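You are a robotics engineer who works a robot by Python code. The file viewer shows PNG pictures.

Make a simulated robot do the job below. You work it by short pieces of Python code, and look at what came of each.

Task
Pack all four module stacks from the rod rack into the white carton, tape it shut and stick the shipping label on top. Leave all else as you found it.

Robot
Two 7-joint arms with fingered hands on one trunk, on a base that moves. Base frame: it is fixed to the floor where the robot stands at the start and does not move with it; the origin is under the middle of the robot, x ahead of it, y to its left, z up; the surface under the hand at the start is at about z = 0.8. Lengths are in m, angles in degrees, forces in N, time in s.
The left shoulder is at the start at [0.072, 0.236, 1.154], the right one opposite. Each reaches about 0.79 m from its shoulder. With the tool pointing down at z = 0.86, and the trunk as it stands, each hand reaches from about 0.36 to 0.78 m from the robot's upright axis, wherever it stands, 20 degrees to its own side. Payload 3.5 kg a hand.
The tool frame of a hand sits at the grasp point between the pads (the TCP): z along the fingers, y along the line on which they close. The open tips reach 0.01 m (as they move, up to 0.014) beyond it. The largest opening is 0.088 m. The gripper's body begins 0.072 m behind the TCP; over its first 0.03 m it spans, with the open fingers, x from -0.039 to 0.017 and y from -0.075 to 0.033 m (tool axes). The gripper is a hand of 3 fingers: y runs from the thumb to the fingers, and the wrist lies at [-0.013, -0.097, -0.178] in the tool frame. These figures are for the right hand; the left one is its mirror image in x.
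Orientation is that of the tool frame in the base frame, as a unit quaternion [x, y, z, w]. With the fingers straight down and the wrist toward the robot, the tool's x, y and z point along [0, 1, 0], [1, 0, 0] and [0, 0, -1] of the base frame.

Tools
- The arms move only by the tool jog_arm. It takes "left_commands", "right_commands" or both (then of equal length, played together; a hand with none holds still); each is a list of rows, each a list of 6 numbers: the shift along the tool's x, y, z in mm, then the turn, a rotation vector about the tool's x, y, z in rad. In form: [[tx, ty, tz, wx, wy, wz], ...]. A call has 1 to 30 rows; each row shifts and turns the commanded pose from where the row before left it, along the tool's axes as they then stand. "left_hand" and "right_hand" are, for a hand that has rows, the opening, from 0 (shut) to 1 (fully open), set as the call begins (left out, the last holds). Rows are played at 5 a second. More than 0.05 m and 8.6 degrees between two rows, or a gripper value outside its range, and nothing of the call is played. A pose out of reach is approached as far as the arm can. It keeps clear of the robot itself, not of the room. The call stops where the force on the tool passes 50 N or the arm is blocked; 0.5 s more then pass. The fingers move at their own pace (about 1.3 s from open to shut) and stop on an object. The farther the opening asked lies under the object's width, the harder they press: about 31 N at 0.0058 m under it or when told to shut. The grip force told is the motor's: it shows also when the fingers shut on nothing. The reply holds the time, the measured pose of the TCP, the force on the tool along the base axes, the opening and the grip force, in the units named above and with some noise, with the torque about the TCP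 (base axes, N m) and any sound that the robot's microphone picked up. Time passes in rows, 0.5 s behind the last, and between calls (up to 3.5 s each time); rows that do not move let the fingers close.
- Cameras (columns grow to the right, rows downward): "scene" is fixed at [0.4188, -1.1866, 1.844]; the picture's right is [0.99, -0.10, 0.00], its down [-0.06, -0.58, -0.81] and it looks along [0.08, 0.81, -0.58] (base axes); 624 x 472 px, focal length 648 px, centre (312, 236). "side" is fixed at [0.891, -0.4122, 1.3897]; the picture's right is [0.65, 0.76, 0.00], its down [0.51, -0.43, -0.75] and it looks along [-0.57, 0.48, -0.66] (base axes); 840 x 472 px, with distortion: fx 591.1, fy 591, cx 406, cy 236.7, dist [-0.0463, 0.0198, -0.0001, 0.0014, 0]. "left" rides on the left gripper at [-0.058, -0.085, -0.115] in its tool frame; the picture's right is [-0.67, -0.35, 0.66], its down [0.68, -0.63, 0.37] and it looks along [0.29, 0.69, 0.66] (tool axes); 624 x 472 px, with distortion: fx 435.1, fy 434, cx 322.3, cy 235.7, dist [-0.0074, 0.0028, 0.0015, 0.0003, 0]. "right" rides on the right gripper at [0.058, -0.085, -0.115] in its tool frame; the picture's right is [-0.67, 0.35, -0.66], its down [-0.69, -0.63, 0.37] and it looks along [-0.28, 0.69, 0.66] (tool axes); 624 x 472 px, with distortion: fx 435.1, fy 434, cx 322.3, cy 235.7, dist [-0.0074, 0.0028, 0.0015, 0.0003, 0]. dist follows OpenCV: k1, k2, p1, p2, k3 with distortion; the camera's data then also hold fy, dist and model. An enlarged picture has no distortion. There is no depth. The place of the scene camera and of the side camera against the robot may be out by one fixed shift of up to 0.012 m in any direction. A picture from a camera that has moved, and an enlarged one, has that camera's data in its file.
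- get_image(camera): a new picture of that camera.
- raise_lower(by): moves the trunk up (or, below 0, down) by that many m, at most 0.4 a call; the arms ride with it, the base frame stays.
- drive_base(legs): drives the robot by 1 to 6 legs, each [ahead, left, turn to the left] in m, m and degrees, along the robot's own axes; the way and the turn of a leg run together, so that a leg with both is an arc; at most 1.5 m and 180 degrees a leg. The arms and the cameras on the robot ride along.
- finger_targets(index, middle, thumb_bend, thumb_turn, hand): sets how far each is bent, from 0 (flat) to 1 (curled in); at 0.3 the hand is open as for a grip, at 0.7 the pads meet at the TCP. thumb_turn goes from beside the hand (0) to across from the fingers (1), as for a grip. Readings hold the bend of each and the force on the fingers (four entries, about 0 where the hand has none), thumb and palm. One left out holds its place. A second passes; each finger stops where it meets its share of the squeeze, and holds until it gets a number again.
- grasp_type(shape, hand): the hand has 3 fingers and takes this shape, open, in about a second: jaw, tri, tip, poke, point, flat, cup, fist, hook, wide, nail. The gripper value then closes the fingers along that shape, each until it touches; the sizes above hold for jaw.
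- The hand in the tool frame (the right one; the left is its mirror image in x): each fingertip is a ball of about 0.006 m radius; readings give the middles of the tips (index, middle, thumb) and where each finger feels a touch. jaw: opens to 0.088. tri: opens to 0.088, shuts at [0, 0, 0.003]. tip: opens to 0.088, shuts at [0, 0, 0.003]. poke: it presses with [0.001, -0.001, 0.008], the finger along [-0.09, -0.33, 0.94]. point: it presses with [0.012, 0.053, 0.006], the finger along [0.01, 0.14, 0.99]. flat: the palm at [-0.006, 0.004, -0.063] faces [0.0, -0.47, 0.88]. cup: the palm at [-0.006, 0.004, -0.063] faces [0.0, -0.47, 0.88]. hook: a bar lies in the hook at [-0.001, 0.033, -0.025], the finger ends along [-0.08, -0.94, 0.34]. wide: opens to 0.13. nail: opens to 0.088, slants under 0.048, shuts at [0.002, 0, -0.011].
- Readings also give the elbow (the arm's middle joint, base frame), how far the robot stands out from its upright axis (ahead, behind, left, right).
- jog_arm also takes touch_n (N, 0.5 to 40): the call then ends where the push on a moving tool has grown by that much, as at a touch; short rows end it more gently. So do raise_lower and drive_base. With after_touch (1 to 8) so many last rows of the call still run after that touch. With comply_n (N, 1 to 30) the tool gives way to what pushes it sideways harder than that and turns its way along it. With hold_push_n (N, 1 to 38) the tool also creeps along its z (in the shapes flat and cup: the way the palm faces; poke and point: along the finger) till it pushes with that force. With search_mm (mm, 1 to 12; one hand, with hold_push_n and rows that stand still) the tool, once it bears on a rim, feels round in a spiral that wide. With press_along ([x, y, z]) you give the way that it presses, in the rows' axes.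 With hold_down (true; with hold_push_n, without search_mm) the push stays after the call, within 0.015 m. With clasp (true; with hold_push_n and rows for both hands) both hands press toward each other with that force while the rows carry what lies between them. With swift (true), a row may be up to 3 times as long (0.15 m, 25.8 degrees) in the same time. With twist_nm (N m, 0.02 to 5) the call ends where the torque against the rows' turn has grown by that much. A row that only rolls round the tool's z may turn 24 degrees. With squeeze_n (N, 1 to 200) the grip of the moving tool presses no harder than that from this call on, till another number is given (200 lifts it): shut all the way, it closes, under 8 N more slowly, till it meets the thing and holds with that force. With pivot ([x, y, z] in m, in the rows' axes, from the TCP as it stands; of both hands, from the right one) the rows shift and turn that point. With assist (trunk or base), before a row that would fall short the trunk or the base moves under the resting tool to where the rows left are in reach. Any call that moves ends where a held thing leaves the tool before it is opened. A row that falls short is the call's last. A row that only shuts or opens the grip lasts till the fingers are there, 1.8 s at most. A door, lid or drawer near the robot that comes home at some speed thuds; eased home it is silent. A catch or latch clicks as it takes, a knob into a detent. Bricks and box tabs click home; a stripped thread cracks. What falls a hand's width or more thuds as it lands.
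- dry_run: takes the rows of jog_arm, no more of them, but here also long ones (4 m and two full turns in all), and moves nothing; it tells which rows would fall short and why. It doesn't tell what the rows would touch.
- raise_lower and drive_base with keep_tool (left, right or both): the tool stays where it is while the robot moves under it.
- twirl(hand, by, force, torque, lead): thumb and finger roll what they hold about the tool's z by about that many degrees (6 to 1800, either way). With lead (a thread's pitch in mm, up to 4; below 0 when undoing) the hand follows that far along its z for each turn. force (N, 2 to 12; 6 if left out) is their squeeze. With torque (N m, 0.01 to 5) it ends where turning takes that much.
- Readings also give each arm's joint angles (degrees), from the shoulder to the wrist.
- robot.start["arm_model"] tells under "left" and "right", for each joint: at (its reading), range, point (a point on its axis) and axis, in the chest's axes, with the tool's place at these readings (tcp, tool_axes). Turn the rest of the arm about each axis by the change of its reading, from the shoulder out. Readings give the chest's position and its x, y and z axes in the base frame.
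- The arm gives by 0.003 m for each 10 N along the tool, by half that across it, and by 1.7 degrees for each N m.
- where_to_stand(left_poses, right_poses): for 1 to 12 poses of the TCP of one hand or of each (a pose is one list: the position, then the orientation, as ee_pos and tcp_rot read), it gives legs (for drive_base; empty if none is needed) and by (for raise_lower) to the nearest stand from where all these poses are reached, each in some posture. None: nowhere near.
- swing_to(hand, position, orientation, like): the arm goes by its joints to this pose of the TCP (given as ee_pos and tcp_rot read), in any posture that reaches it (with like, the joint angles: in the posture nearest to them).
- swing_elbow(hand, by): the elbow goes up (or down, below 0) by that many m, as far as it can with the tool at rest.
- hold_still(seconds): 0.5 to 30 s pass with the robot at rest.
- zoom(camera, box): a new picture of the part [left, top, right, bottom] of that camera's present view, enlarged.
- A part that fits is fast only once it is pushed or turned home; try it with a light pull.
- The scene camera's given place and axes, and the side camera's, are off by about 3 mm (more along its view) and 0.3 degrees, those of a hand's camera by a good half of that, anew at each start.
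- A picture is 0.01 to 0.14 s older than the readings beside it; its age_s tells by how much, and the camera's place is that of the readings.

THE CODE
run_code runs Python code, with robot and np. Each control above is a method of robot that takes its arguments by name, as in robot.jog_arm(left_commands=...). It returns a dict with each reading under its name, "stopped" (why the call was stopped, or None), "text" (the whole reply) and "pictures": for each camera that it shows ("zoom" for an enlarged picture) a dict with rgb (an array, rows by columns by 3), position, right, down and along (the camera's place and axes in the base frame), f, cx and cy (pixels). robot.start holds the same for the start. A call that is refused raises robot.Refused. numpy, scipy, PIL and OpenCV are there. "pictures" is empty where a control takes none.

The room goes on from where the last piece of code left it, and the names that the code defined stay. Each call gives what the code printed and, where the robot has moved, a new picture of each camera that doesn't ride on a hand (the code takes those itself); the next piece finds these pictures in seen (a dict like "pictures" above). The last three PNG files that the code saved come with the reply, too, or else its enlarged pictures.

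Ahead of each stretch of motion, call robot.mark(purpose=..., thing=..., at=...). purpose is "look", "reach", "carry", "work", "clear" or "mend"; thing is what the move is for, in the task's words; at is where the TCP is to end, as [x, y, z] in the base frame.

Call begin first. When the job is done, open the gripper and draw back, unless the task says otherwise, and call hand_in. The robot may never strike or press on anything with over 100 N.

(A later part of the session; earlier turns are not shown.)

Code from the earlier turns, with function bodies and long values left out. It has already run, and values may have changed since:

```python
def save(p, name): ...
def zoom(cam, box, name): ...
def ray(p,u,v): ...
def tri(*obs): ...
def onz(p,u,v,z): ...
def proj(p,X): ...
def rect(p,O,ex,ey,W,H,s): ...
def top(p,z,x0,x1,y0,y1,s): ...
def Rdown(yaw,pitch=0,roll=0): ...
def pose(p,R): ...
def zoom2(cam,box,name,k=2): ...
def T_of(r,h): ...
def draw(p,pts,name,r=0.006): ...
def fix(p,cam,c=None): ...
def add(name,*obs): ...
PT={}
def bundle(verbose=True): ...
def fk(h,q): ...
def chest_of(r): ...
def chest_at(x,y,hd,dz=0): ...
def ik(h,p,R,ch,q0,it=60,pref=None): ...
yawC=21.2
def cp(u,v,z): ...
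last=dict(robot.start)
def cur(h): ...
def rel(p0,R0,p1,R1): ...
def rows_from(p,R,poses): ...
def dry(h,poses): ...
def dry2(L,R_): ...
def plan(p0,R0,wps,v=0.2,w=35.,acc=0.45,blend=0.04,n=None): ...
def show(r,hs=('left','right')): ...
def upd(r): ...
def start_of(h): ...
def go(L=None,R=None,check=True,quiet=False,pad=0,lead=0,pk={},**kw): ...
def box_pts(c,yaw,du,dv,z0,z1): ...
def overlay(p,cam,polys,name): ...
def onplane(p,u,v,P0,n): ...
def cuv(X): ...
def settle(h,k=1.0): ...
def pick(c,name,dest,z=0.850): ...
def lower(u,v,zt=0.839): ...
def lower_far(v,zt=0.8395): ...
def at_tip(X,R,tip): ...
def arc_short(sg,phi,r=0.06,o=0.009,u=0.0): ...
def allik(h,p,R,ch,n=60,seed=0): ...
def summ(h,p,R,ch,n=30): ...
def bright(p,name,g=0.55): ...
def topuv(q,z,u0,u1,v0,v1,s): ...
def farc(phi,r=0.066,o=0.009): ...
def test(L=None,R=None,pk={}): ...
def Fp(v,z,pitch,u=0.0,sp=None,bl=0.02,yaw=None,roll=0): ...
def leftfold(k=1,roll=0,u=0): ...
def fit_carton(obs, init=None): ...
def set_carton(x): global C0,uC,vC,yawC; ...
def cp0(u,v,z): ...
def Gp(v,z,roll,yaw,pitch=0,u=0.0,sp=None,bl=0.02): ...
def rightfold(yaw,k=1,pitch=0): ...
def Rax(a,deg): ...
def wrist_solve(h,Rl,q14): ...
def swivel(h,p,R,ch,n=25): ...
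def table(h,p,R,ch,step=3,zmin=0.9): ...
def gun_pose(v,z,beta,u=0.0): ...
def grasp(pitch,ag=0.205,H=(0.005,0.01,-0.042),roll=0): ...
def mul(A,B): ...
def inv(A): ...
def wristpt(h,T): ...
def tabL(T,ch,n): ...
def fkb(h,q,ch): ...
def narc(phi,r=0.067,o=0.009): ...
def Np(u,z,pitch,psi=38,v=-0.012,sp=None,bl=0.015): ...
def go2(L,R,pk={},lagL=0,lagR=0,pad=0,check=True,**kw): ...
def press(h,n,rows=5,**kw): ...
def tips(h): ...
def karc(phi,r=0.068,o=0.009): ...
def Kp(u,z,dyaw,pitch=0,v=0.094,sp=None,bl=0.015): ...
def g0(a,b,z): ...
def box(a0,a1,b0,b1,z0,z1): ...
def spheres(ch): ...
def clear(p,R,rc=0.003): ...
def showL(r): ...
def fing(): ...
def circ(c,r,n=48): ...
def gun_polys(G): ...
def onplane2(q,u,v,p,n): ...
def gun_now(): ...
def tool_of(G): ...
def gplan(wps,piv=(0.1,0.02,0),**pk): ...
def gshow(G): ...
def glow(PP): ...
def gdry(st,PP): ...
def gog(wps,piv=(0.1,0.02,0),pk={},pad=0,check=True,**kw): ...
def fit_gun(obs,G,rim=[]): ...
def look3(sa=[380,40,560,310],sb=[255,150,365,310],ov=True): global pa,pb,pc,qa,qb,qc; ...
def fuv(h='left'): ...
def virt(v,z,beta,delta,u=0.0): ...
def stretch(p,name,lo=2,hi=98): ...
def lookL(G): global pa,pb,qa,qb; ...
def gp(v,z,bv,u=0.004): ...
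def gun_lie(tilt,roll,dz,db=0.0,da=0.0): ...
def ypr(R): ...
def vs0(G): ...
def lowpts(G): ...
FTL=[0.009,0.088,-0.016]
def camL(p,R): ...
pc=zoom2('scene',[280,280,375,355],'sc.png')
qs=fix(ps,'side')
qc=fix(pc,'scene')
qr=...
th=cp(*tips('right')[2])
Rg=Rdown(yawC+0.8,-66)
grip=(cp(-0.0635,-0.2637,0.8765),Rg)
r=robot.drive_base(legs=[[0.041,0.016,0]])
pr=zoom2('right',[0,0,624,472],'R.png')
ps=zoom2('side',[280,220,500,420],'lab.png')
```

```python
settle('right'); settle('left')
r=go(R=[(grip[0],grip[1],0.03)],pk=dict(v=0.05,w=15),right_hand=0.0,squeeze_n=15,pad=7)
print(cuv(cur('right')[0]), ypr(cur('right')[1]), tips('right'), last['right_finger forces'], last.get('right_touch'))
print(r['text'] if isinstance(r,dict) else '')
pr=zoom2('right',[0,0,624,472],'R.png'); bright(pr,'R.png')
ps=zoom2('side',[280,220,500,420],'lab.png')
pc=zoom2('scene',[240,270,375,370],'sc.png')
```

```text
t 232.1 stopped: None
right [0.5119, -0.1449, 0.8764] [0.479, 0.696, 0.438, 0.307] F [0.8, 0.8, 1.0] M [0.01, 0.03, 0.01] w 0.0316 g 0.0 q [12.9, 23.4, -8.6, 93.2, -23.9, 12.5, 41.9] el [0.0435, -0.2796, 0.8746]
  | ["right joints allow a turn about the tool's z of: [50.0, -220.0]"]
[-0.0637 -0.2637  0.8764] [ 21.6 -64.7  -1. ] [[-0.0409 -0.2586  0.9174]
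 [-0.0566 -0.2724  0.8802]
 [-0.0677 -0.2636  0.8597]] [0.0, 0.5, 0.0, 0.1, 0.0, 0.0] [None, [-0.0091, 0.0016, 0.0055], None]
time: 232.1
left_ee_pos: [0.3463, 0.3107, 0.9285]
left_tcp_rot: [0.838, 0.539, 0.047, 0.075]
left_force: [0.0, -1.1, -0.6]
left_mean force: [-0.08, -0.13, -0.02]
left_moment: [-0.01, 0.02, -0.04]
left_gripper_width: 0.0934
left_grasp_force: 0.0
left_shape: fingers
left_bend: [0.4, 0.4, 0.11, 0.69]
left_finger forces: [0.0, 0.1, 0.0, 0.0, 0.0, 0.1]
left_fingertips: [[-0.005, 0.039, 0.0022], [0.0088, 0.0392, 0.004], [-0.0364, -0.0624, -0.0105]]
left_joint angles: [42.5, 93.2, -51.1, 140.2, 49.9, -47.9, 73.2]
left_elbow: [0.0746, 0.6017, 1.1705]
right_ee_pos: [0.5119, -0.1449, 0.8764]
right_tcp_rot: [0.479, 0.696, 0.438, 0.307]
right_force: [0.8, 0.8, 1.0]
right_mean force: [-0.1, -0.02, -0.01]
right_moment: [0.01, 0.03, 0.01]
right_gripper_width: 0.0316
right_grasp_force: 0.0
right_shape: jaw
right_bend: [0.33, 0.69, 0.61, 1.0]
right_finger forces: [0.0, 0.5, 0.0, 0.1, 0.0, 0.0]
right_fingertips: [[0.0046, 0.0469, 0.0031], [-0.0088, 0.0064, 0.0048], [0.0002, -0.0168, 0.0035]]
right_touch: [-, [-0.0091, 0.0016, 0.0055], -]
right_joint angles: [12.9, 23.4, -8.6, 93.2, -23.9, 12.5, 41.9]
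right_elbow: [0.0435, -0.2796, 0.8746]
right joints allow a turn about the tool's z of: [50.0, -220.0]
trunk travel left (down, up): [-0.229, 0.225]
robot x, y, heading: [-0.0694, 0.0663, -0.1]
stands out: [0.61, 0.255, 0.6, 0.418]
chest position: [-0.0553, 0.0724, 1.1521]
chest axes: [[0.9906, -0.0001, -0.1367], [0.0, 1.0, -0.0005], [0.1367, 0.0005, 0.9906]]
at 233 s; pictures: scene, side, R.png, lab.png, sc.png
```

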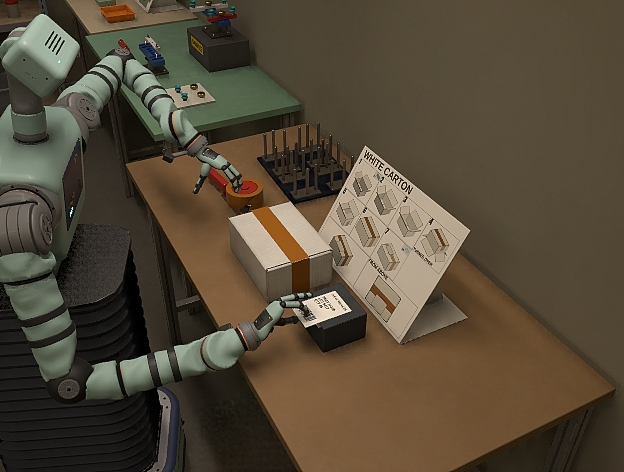

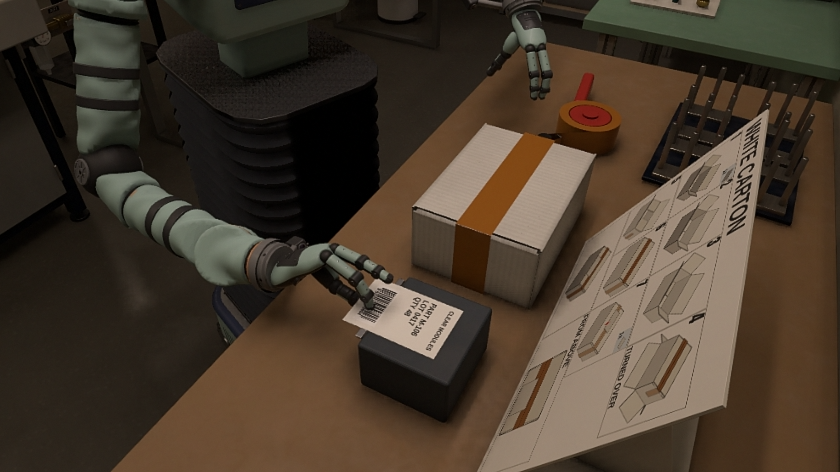

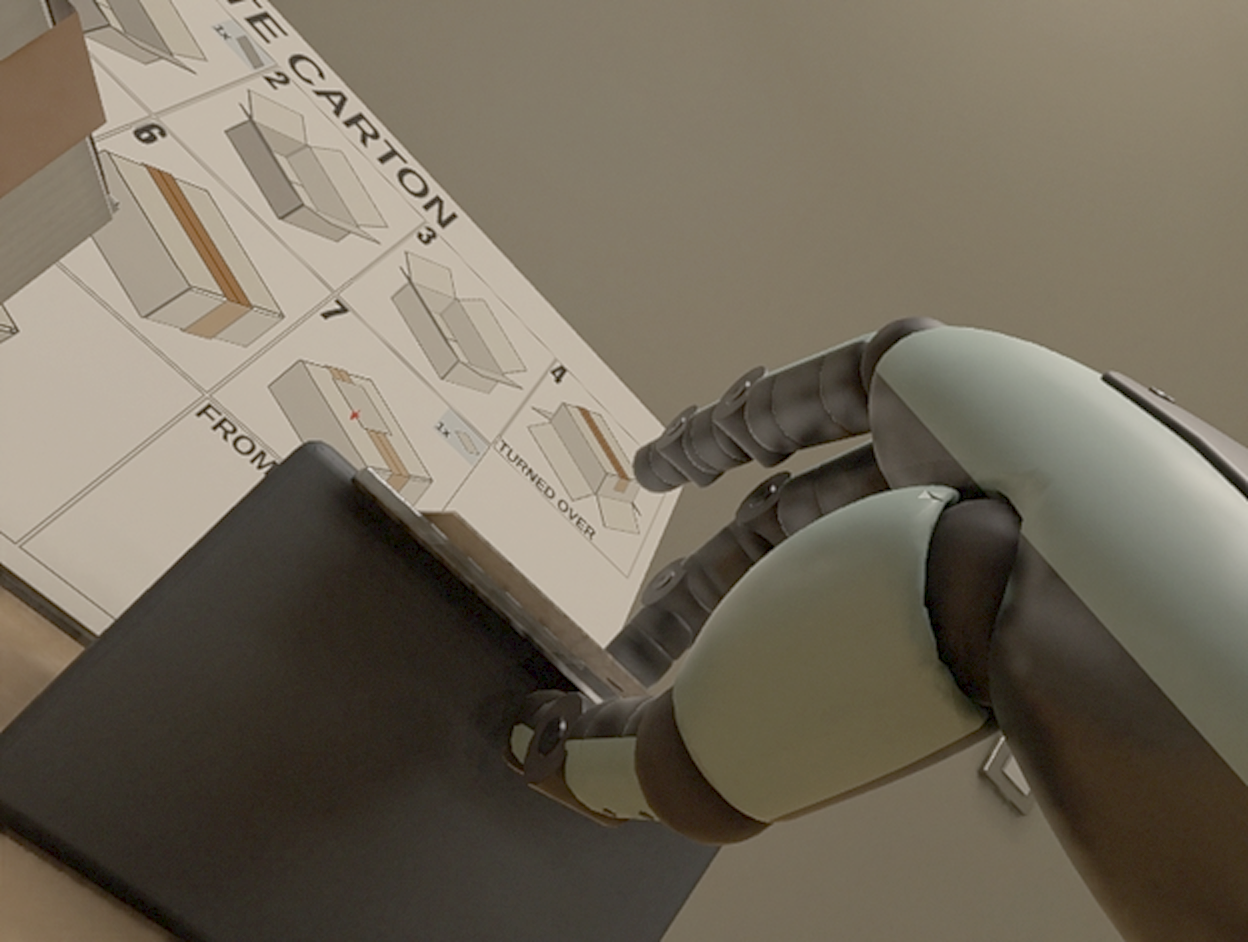

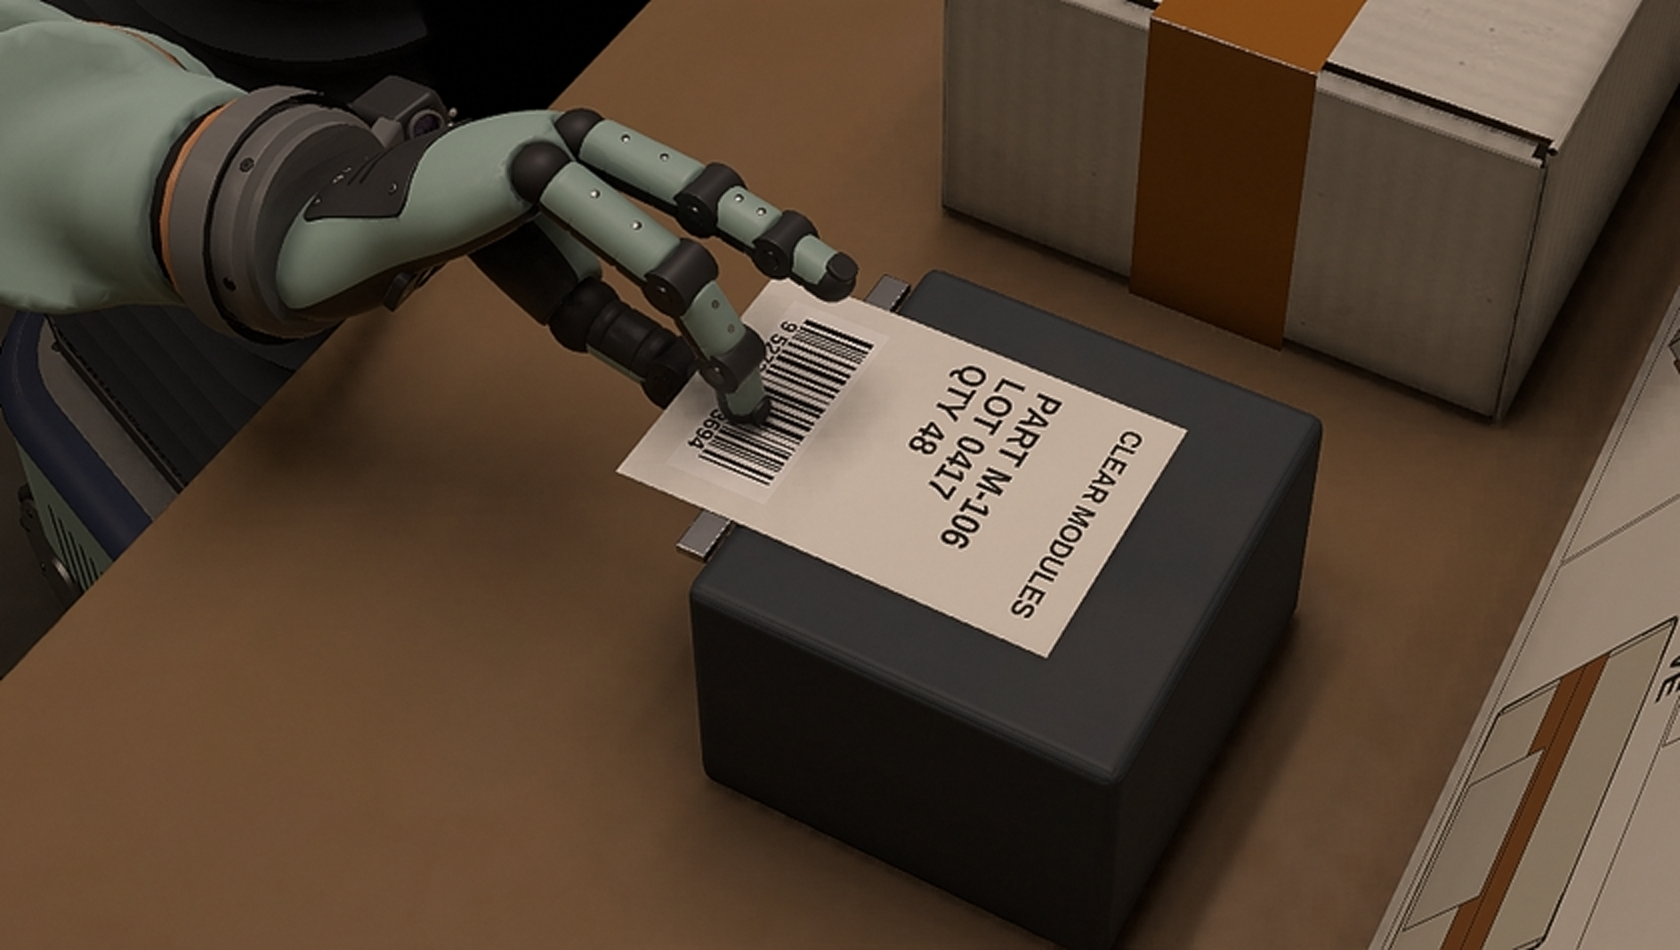

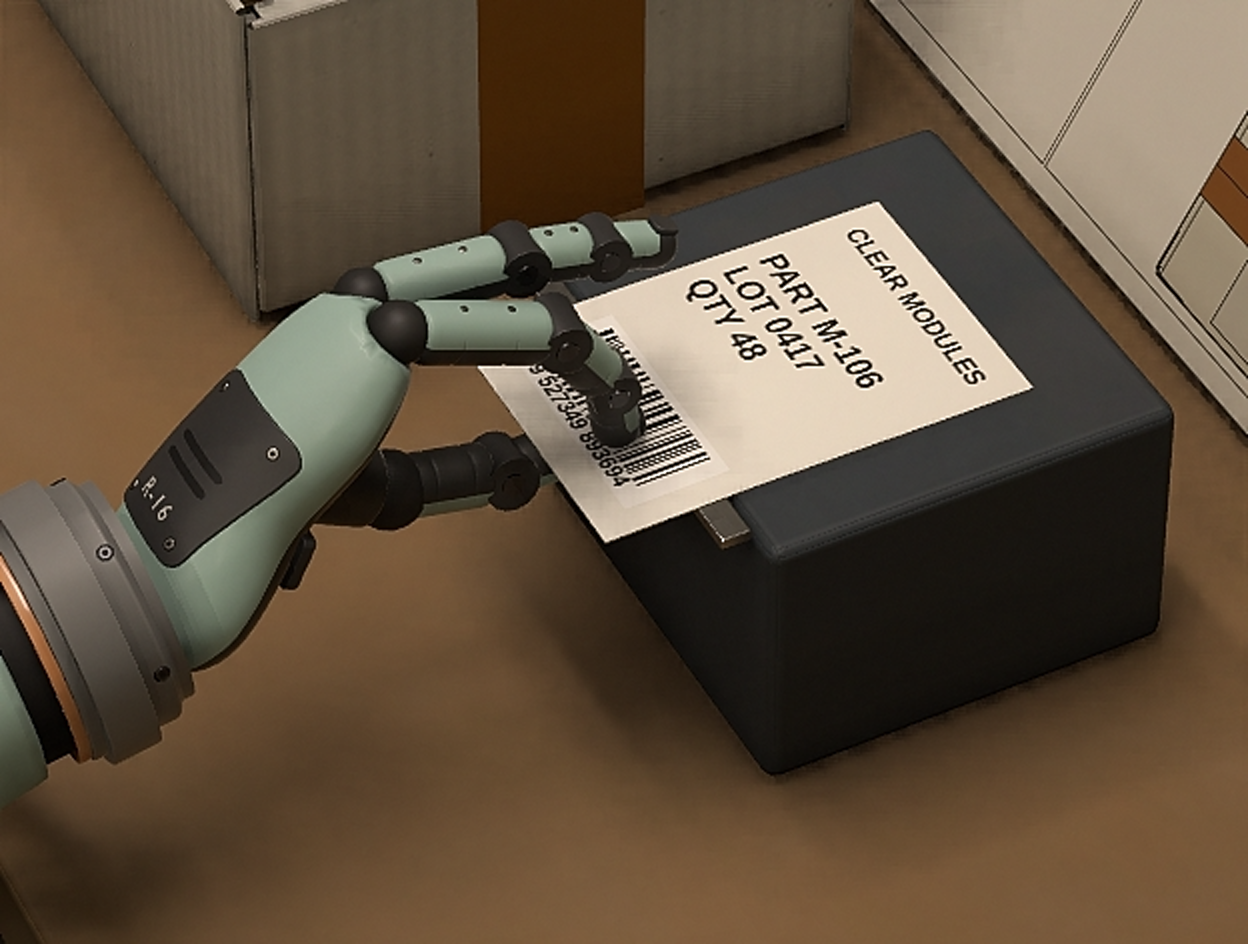

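```python
r=robot.get_image(camera='right')
print(r['text'])
print([k for k in r.keys()])
```

```text
taken
['stopped', 'text', 'taken', 'pictures']
at 233 s; pictures: none, as the robot has not moved
```

```python
r=robot.hold_still(seconds=0.5); upd(r)
for k in ['right_gripper_width','right_grasp_force','right_shape','right_bend','right_finger forces','right_fingertips','right_touch','right_mean force']: print(k,r.get(k))
ps=zoom2('side',[280,220,500,420],'lab.png')
```

```text
right_gripper_width 0.0211
right_grasp_force 14.6
right_shape jaw
right_bend [0.42, 0.69, 0.74, 1.0]
right_finger forces [0.0, 11.1, 0.0, 0.1, 4.9, 0.0]
right_fingertips [[0.0049, 0.0356, 0.006], [-0.0095, 0.0072, 0.0036], [0.0012, -0.0027, 0.0006]]
right_touch [None, [-0.0101, 0.0045, 0.0062], [0.0012, 0.0023, 0.0005]]
right_mean force [-0.39, -1.02, 0.99]
at 234 s; pictures: scene, side, lab.png
```

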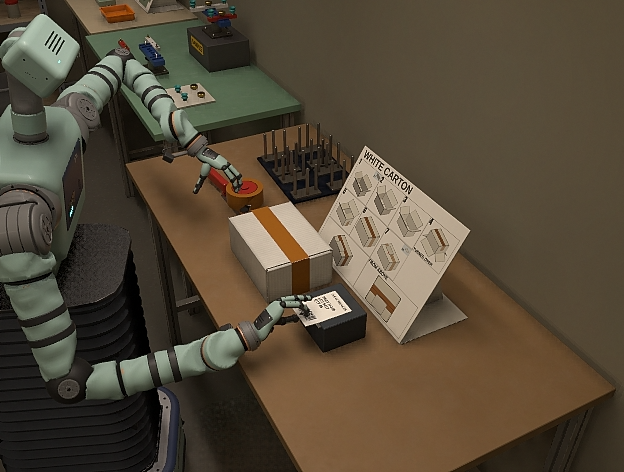

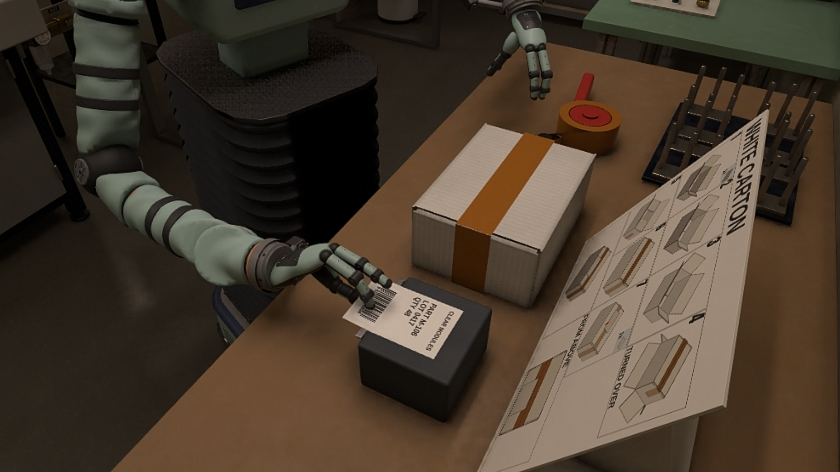

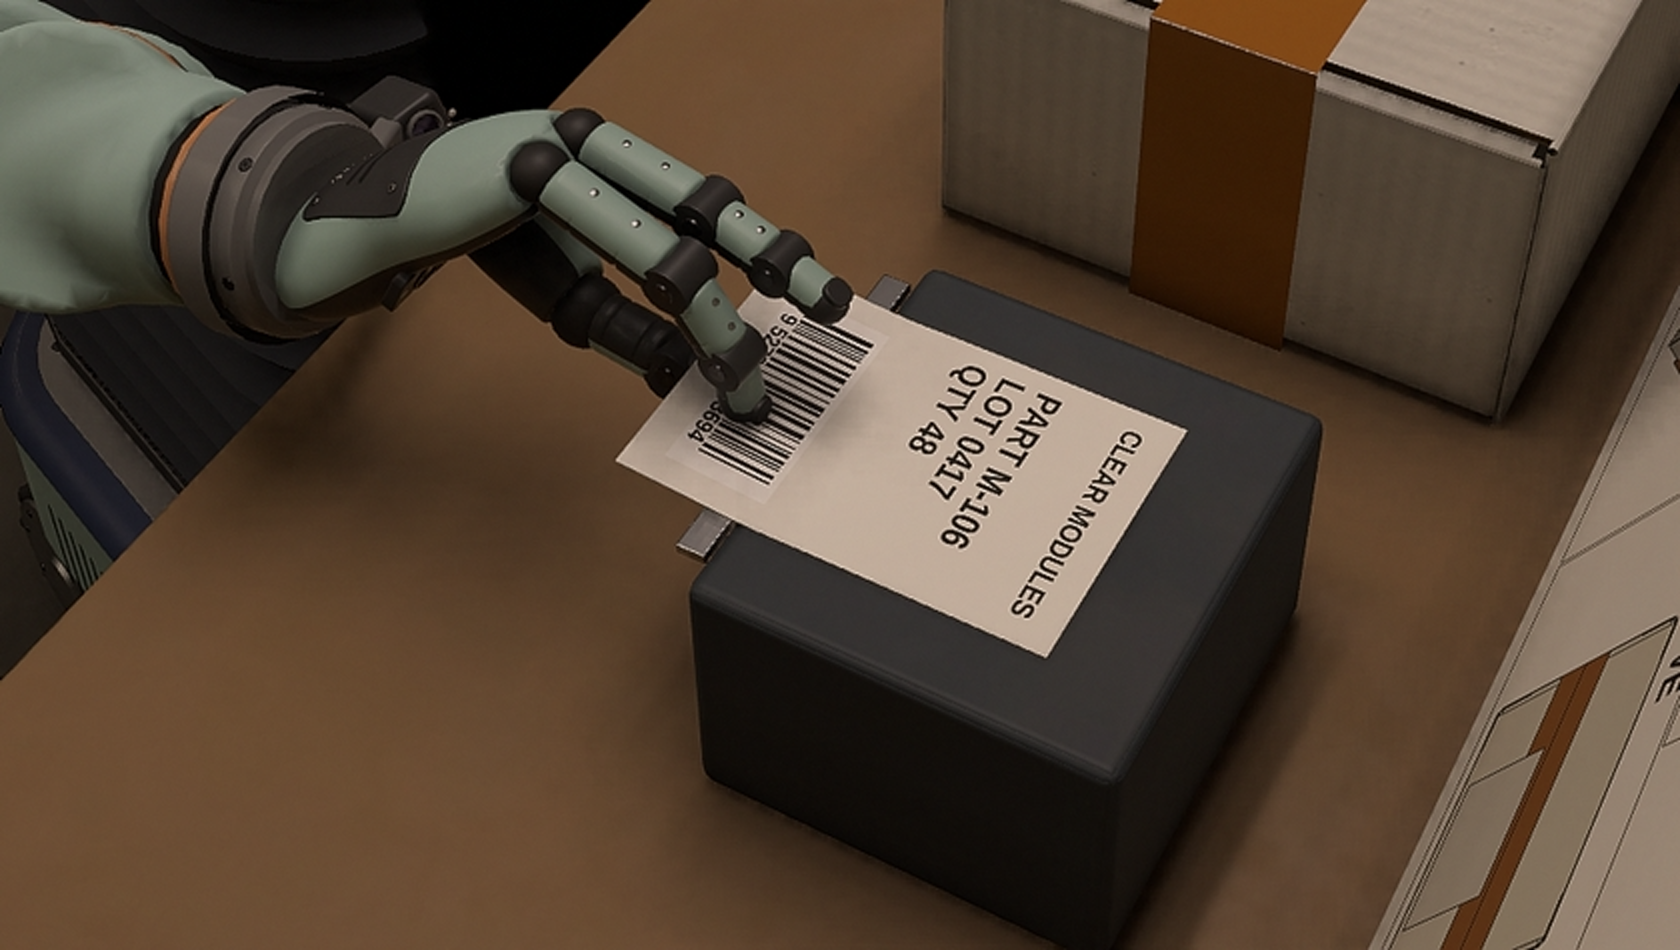

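```python
def rf(r):
    for k in ['right_gripper_width','right_grasp_force','right_bend','right_finger forces','right_fingertips','right_touch','right_mean force','heard']: print(k,r.get(k))
r=robot.hold_still(seconds=1.0); upd(r); rf(r)
ps=zoom2('side',[280,220,500,420],'lab.png')
pr=zoom2('right',[150,200,450,430],'R.png'); bright(pr,'R.png')
```

```text
right_gripper_width 0.0193
right_grasp_force 14.5
right_bend [0.47, 0.68, 0.74, 1.0]
right_finger forces [0.1, 10.6, 0.0, 0.1, 7.9, 0.0]
right_fingertips [[0.0053, 0.0302, 0.0064], [-0.0095, 0.0072, 0.0036], [0.0001, -0.0017, 0.0006]]
right_touch [None, [-0.0102, 0.0048, 0.0061], [0.0004, 0.0023, 0.0001]]
right_mean force [0.22, -0.05, 2.73]
heard None
at 235 s; pictures: scene, side, lab.png, R.png
```

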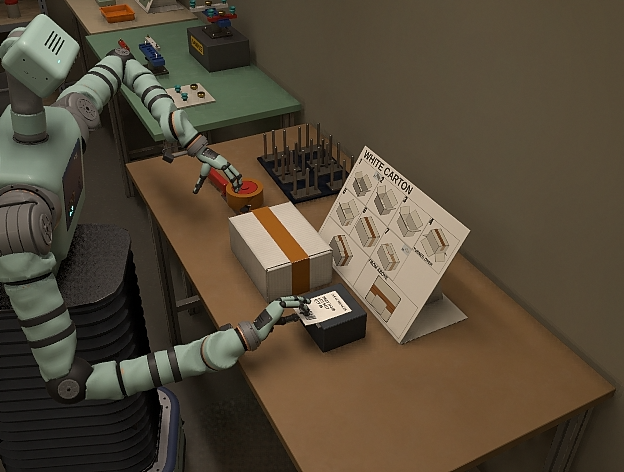

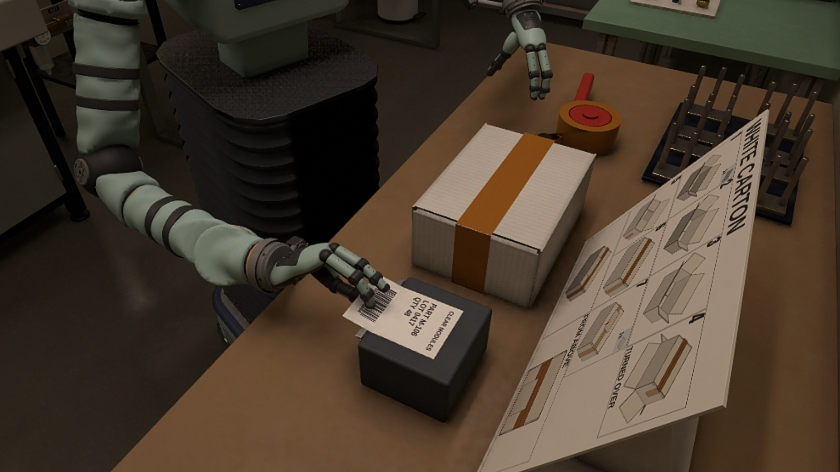

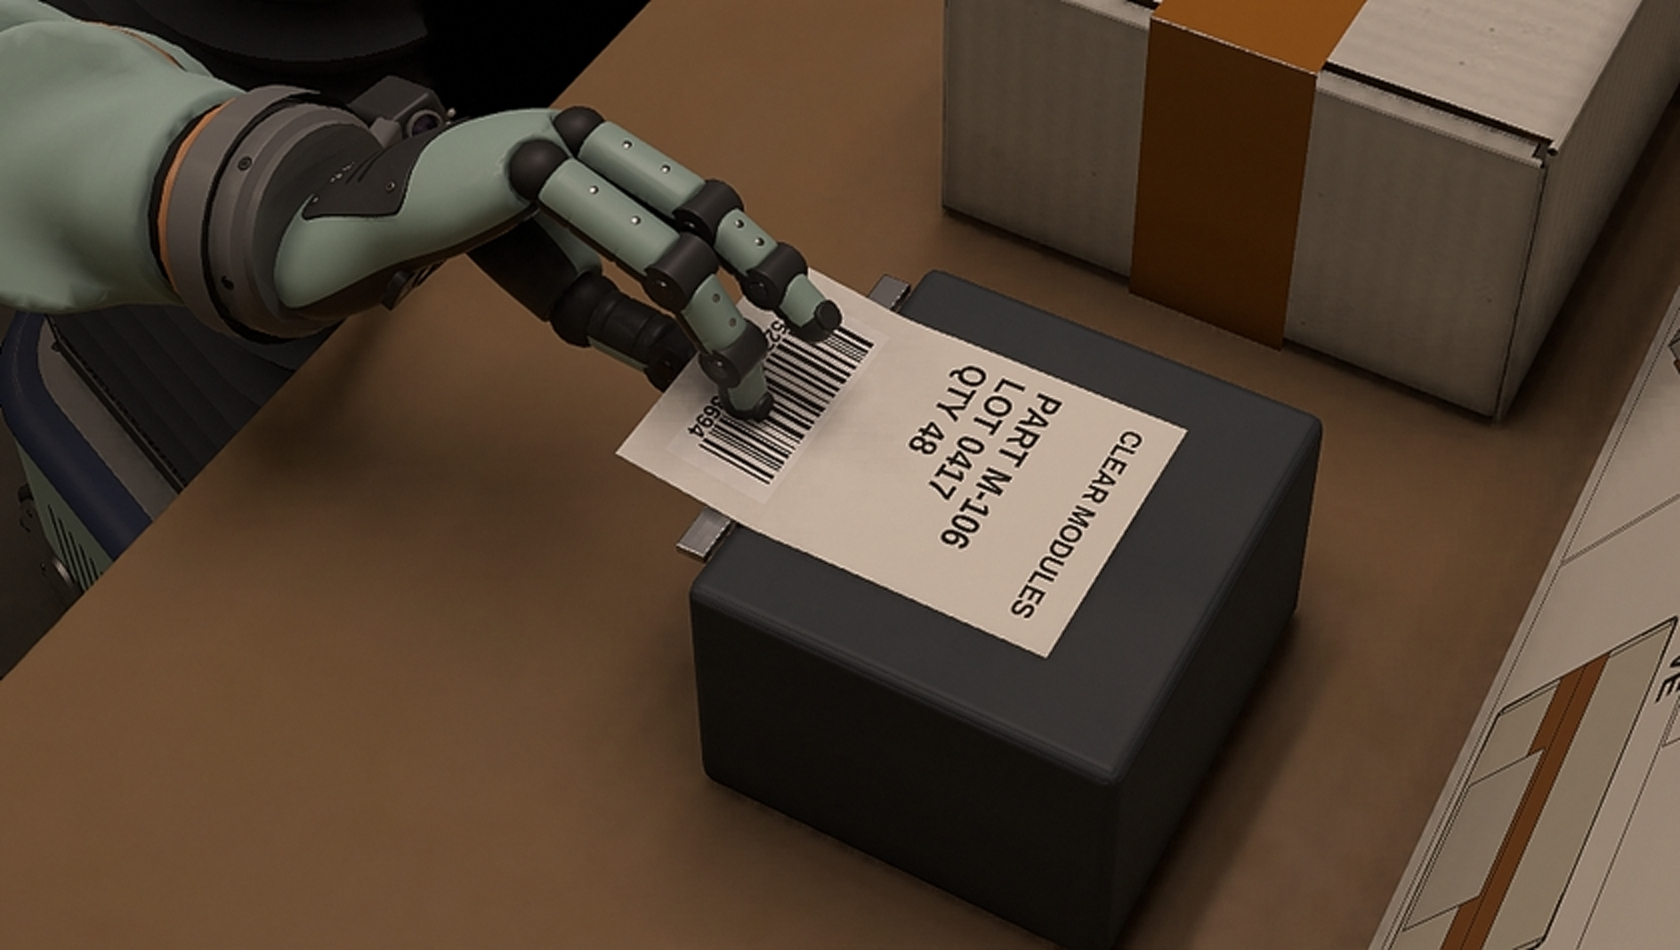

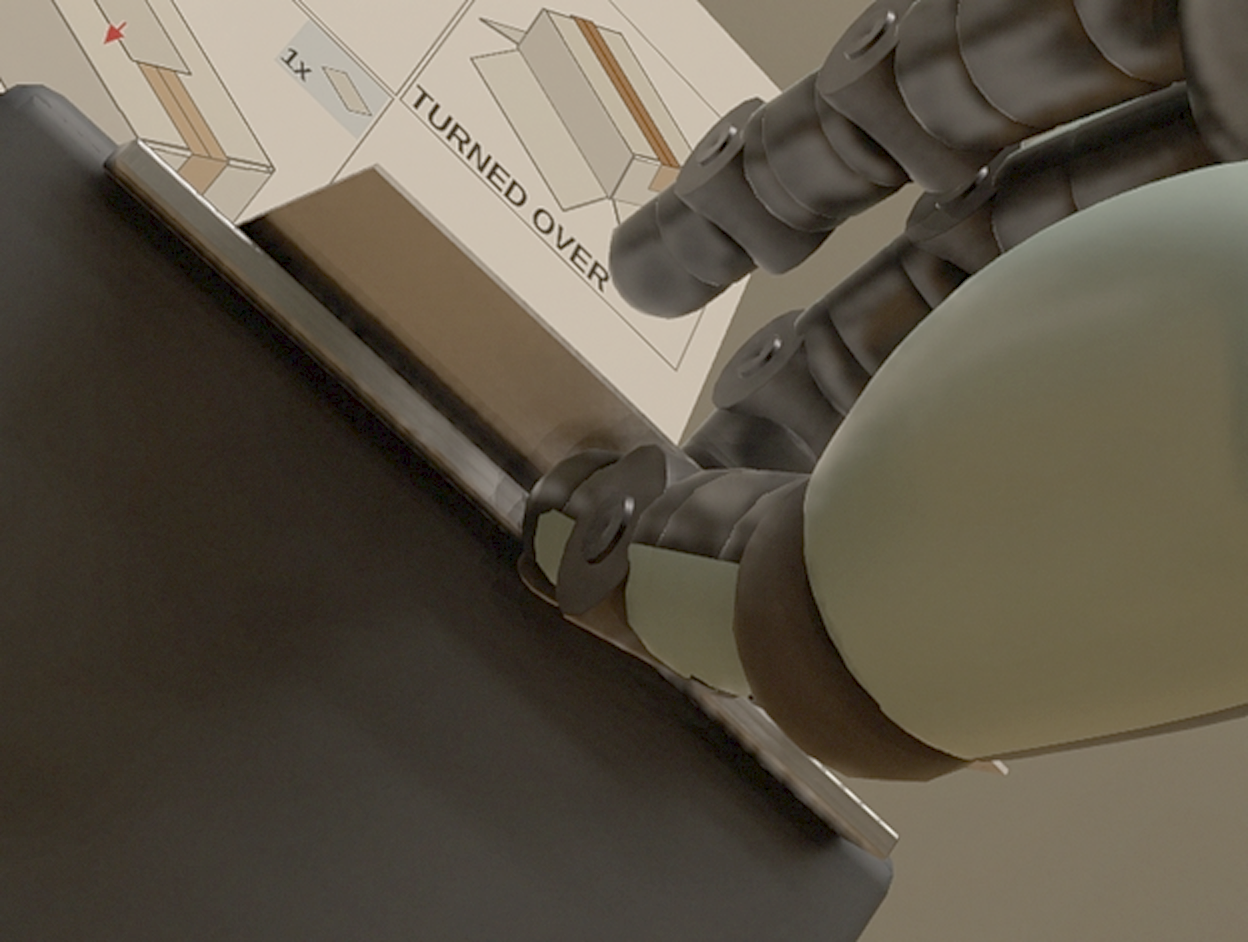

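```python
for i in range(5):
    r=robot.hold_still(seconds=1.0 if i else 3.0); upd(r)
    print(r['time'],r['right_bend'],r['right_finger forces'],r['right_mean force'])
    if r['right_finger forces'][0]>2: break
rf(r)
ps=zoom2('side',[280,220,500,420],'lab.png')
pr=zoom2('right',[150,200,450,430],'R.png'); bright(pr,'R.png')
```

```text
237.5 [0.47, 0.69, 0.73, 1.0] [0.0, 12.3, 0.0, 0.0, 8.4, 0.1] [1.15, -1.41, 3.36]
238.5 [0.47, 0.69, 0.73, 1.0] [0.0, 12.2, 0.1, 0.0, 8.5, 0.0] [0.32, 1.37, 3.78]
239.5 [0.47, 0.69, 0.73, 1.0] [0.1, 11.2, 0.1, 0.0, 7.7, 0.0] [0.25, 1.9, 3.74]
240.5 [0.47, 0.7, 0.73, 1.0] [0.0, 11.4, 0.1, 0.1, 8.0, 0.0] [0.87, -0.01, 3.18]
241.5 [0.47, 0.7, 0.73, 1.0] [0.0, 11.5, 0.1, 0.0, 8.0, 0.1] [1.28, -1.01, 3.3]
right_gripper_width 0.0192
right_grasp_force 14.8
right_bend [0.47, 0.7, 0.73, 1.0]
right_finger forces [0.0, 11.5, 0.1, 0.0, 8.0, 0.1]
right_fingertips [[0.0048, 0.0288, 0.006], [-0.0096, 0.0053, 0.0036], [0.0009, -0.0027, 0.0011]]
right_touch [None, [-0.0106, 0.0035, 0.0067], [0.0003, 0.0006, 0.0003]]
right_mean force [1.28, -1.01, 3.3]
heard None
at 242 s; pictures: scene, side, lab.png, R.png
```

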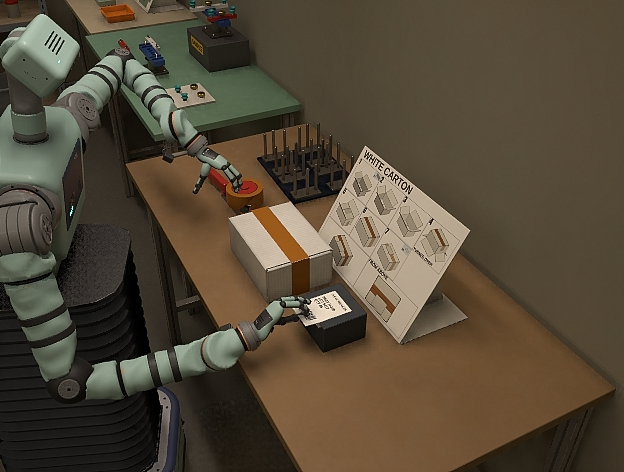

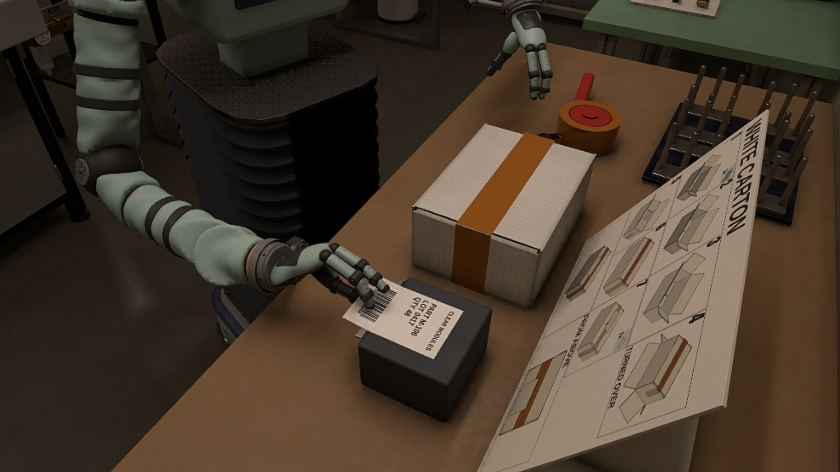

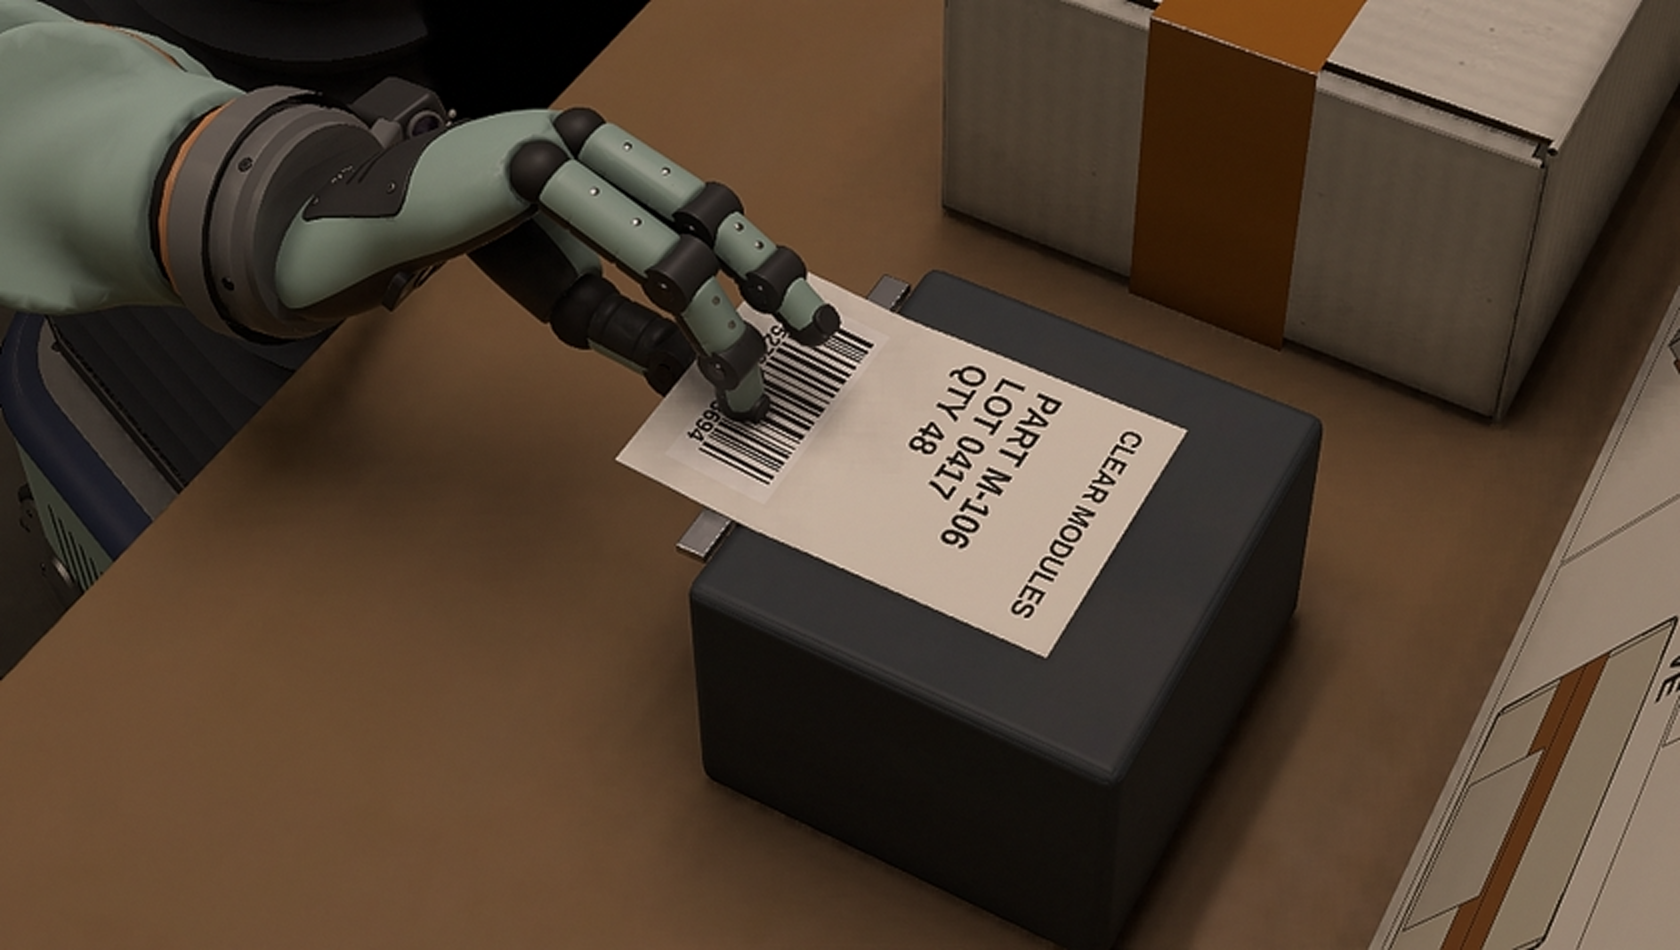

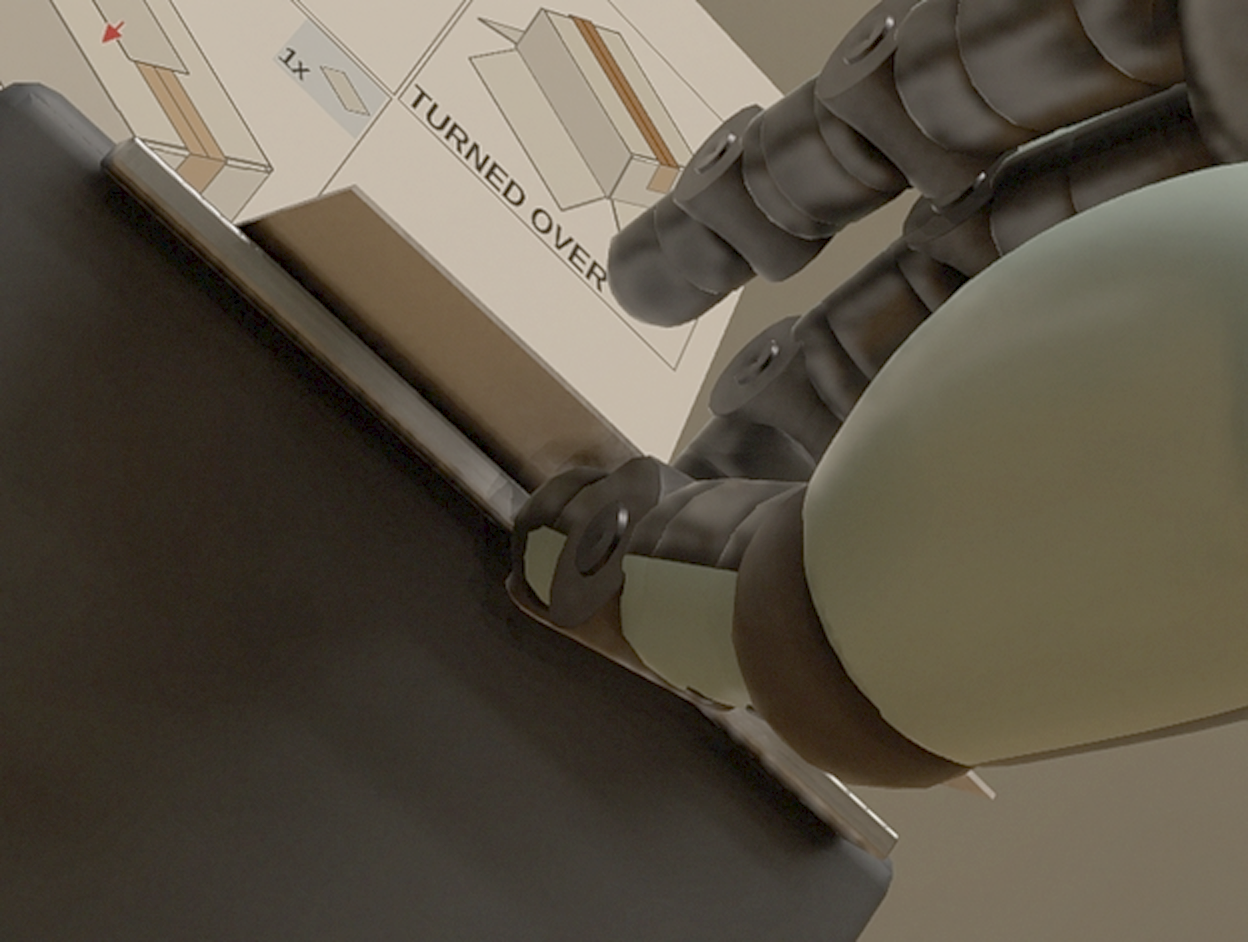

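```python
r=robot.finger_targets(index=0.74,hand='right'); upd(r); rf(r); print(r['right_shape'])
ps=zoom2('side',[280,220,500,420],'lab.png')
pr=zoom2('right',[150,200,450,430],'R.png'); bright(pr,'R.png')
```

```text
right_gripper_width 0.0
right_grasp_force 10.9
right_bend [0.71, 0.7, 0.71, 1.0]
right_finger forces [3.7, 9.2, 0.0, 0.0, 8.9, 0.0]
right_fingertips [[0.0062, 0.005, 0.0007], [-0.0096, 0.0053, 0.0036], [-0.0003, -0.0037, 0.0016]]
right_touch [[0.0054, 0.0007, 0.0031], [-0.0094, 0.0028, 0.007], [-0.0004, -0.0002, 0.0003]]
right_mean force [1.26, -1.14, 3.45]
heard None
fingers
at 243 s; pictures: scene, side, lab.png, R.png
```

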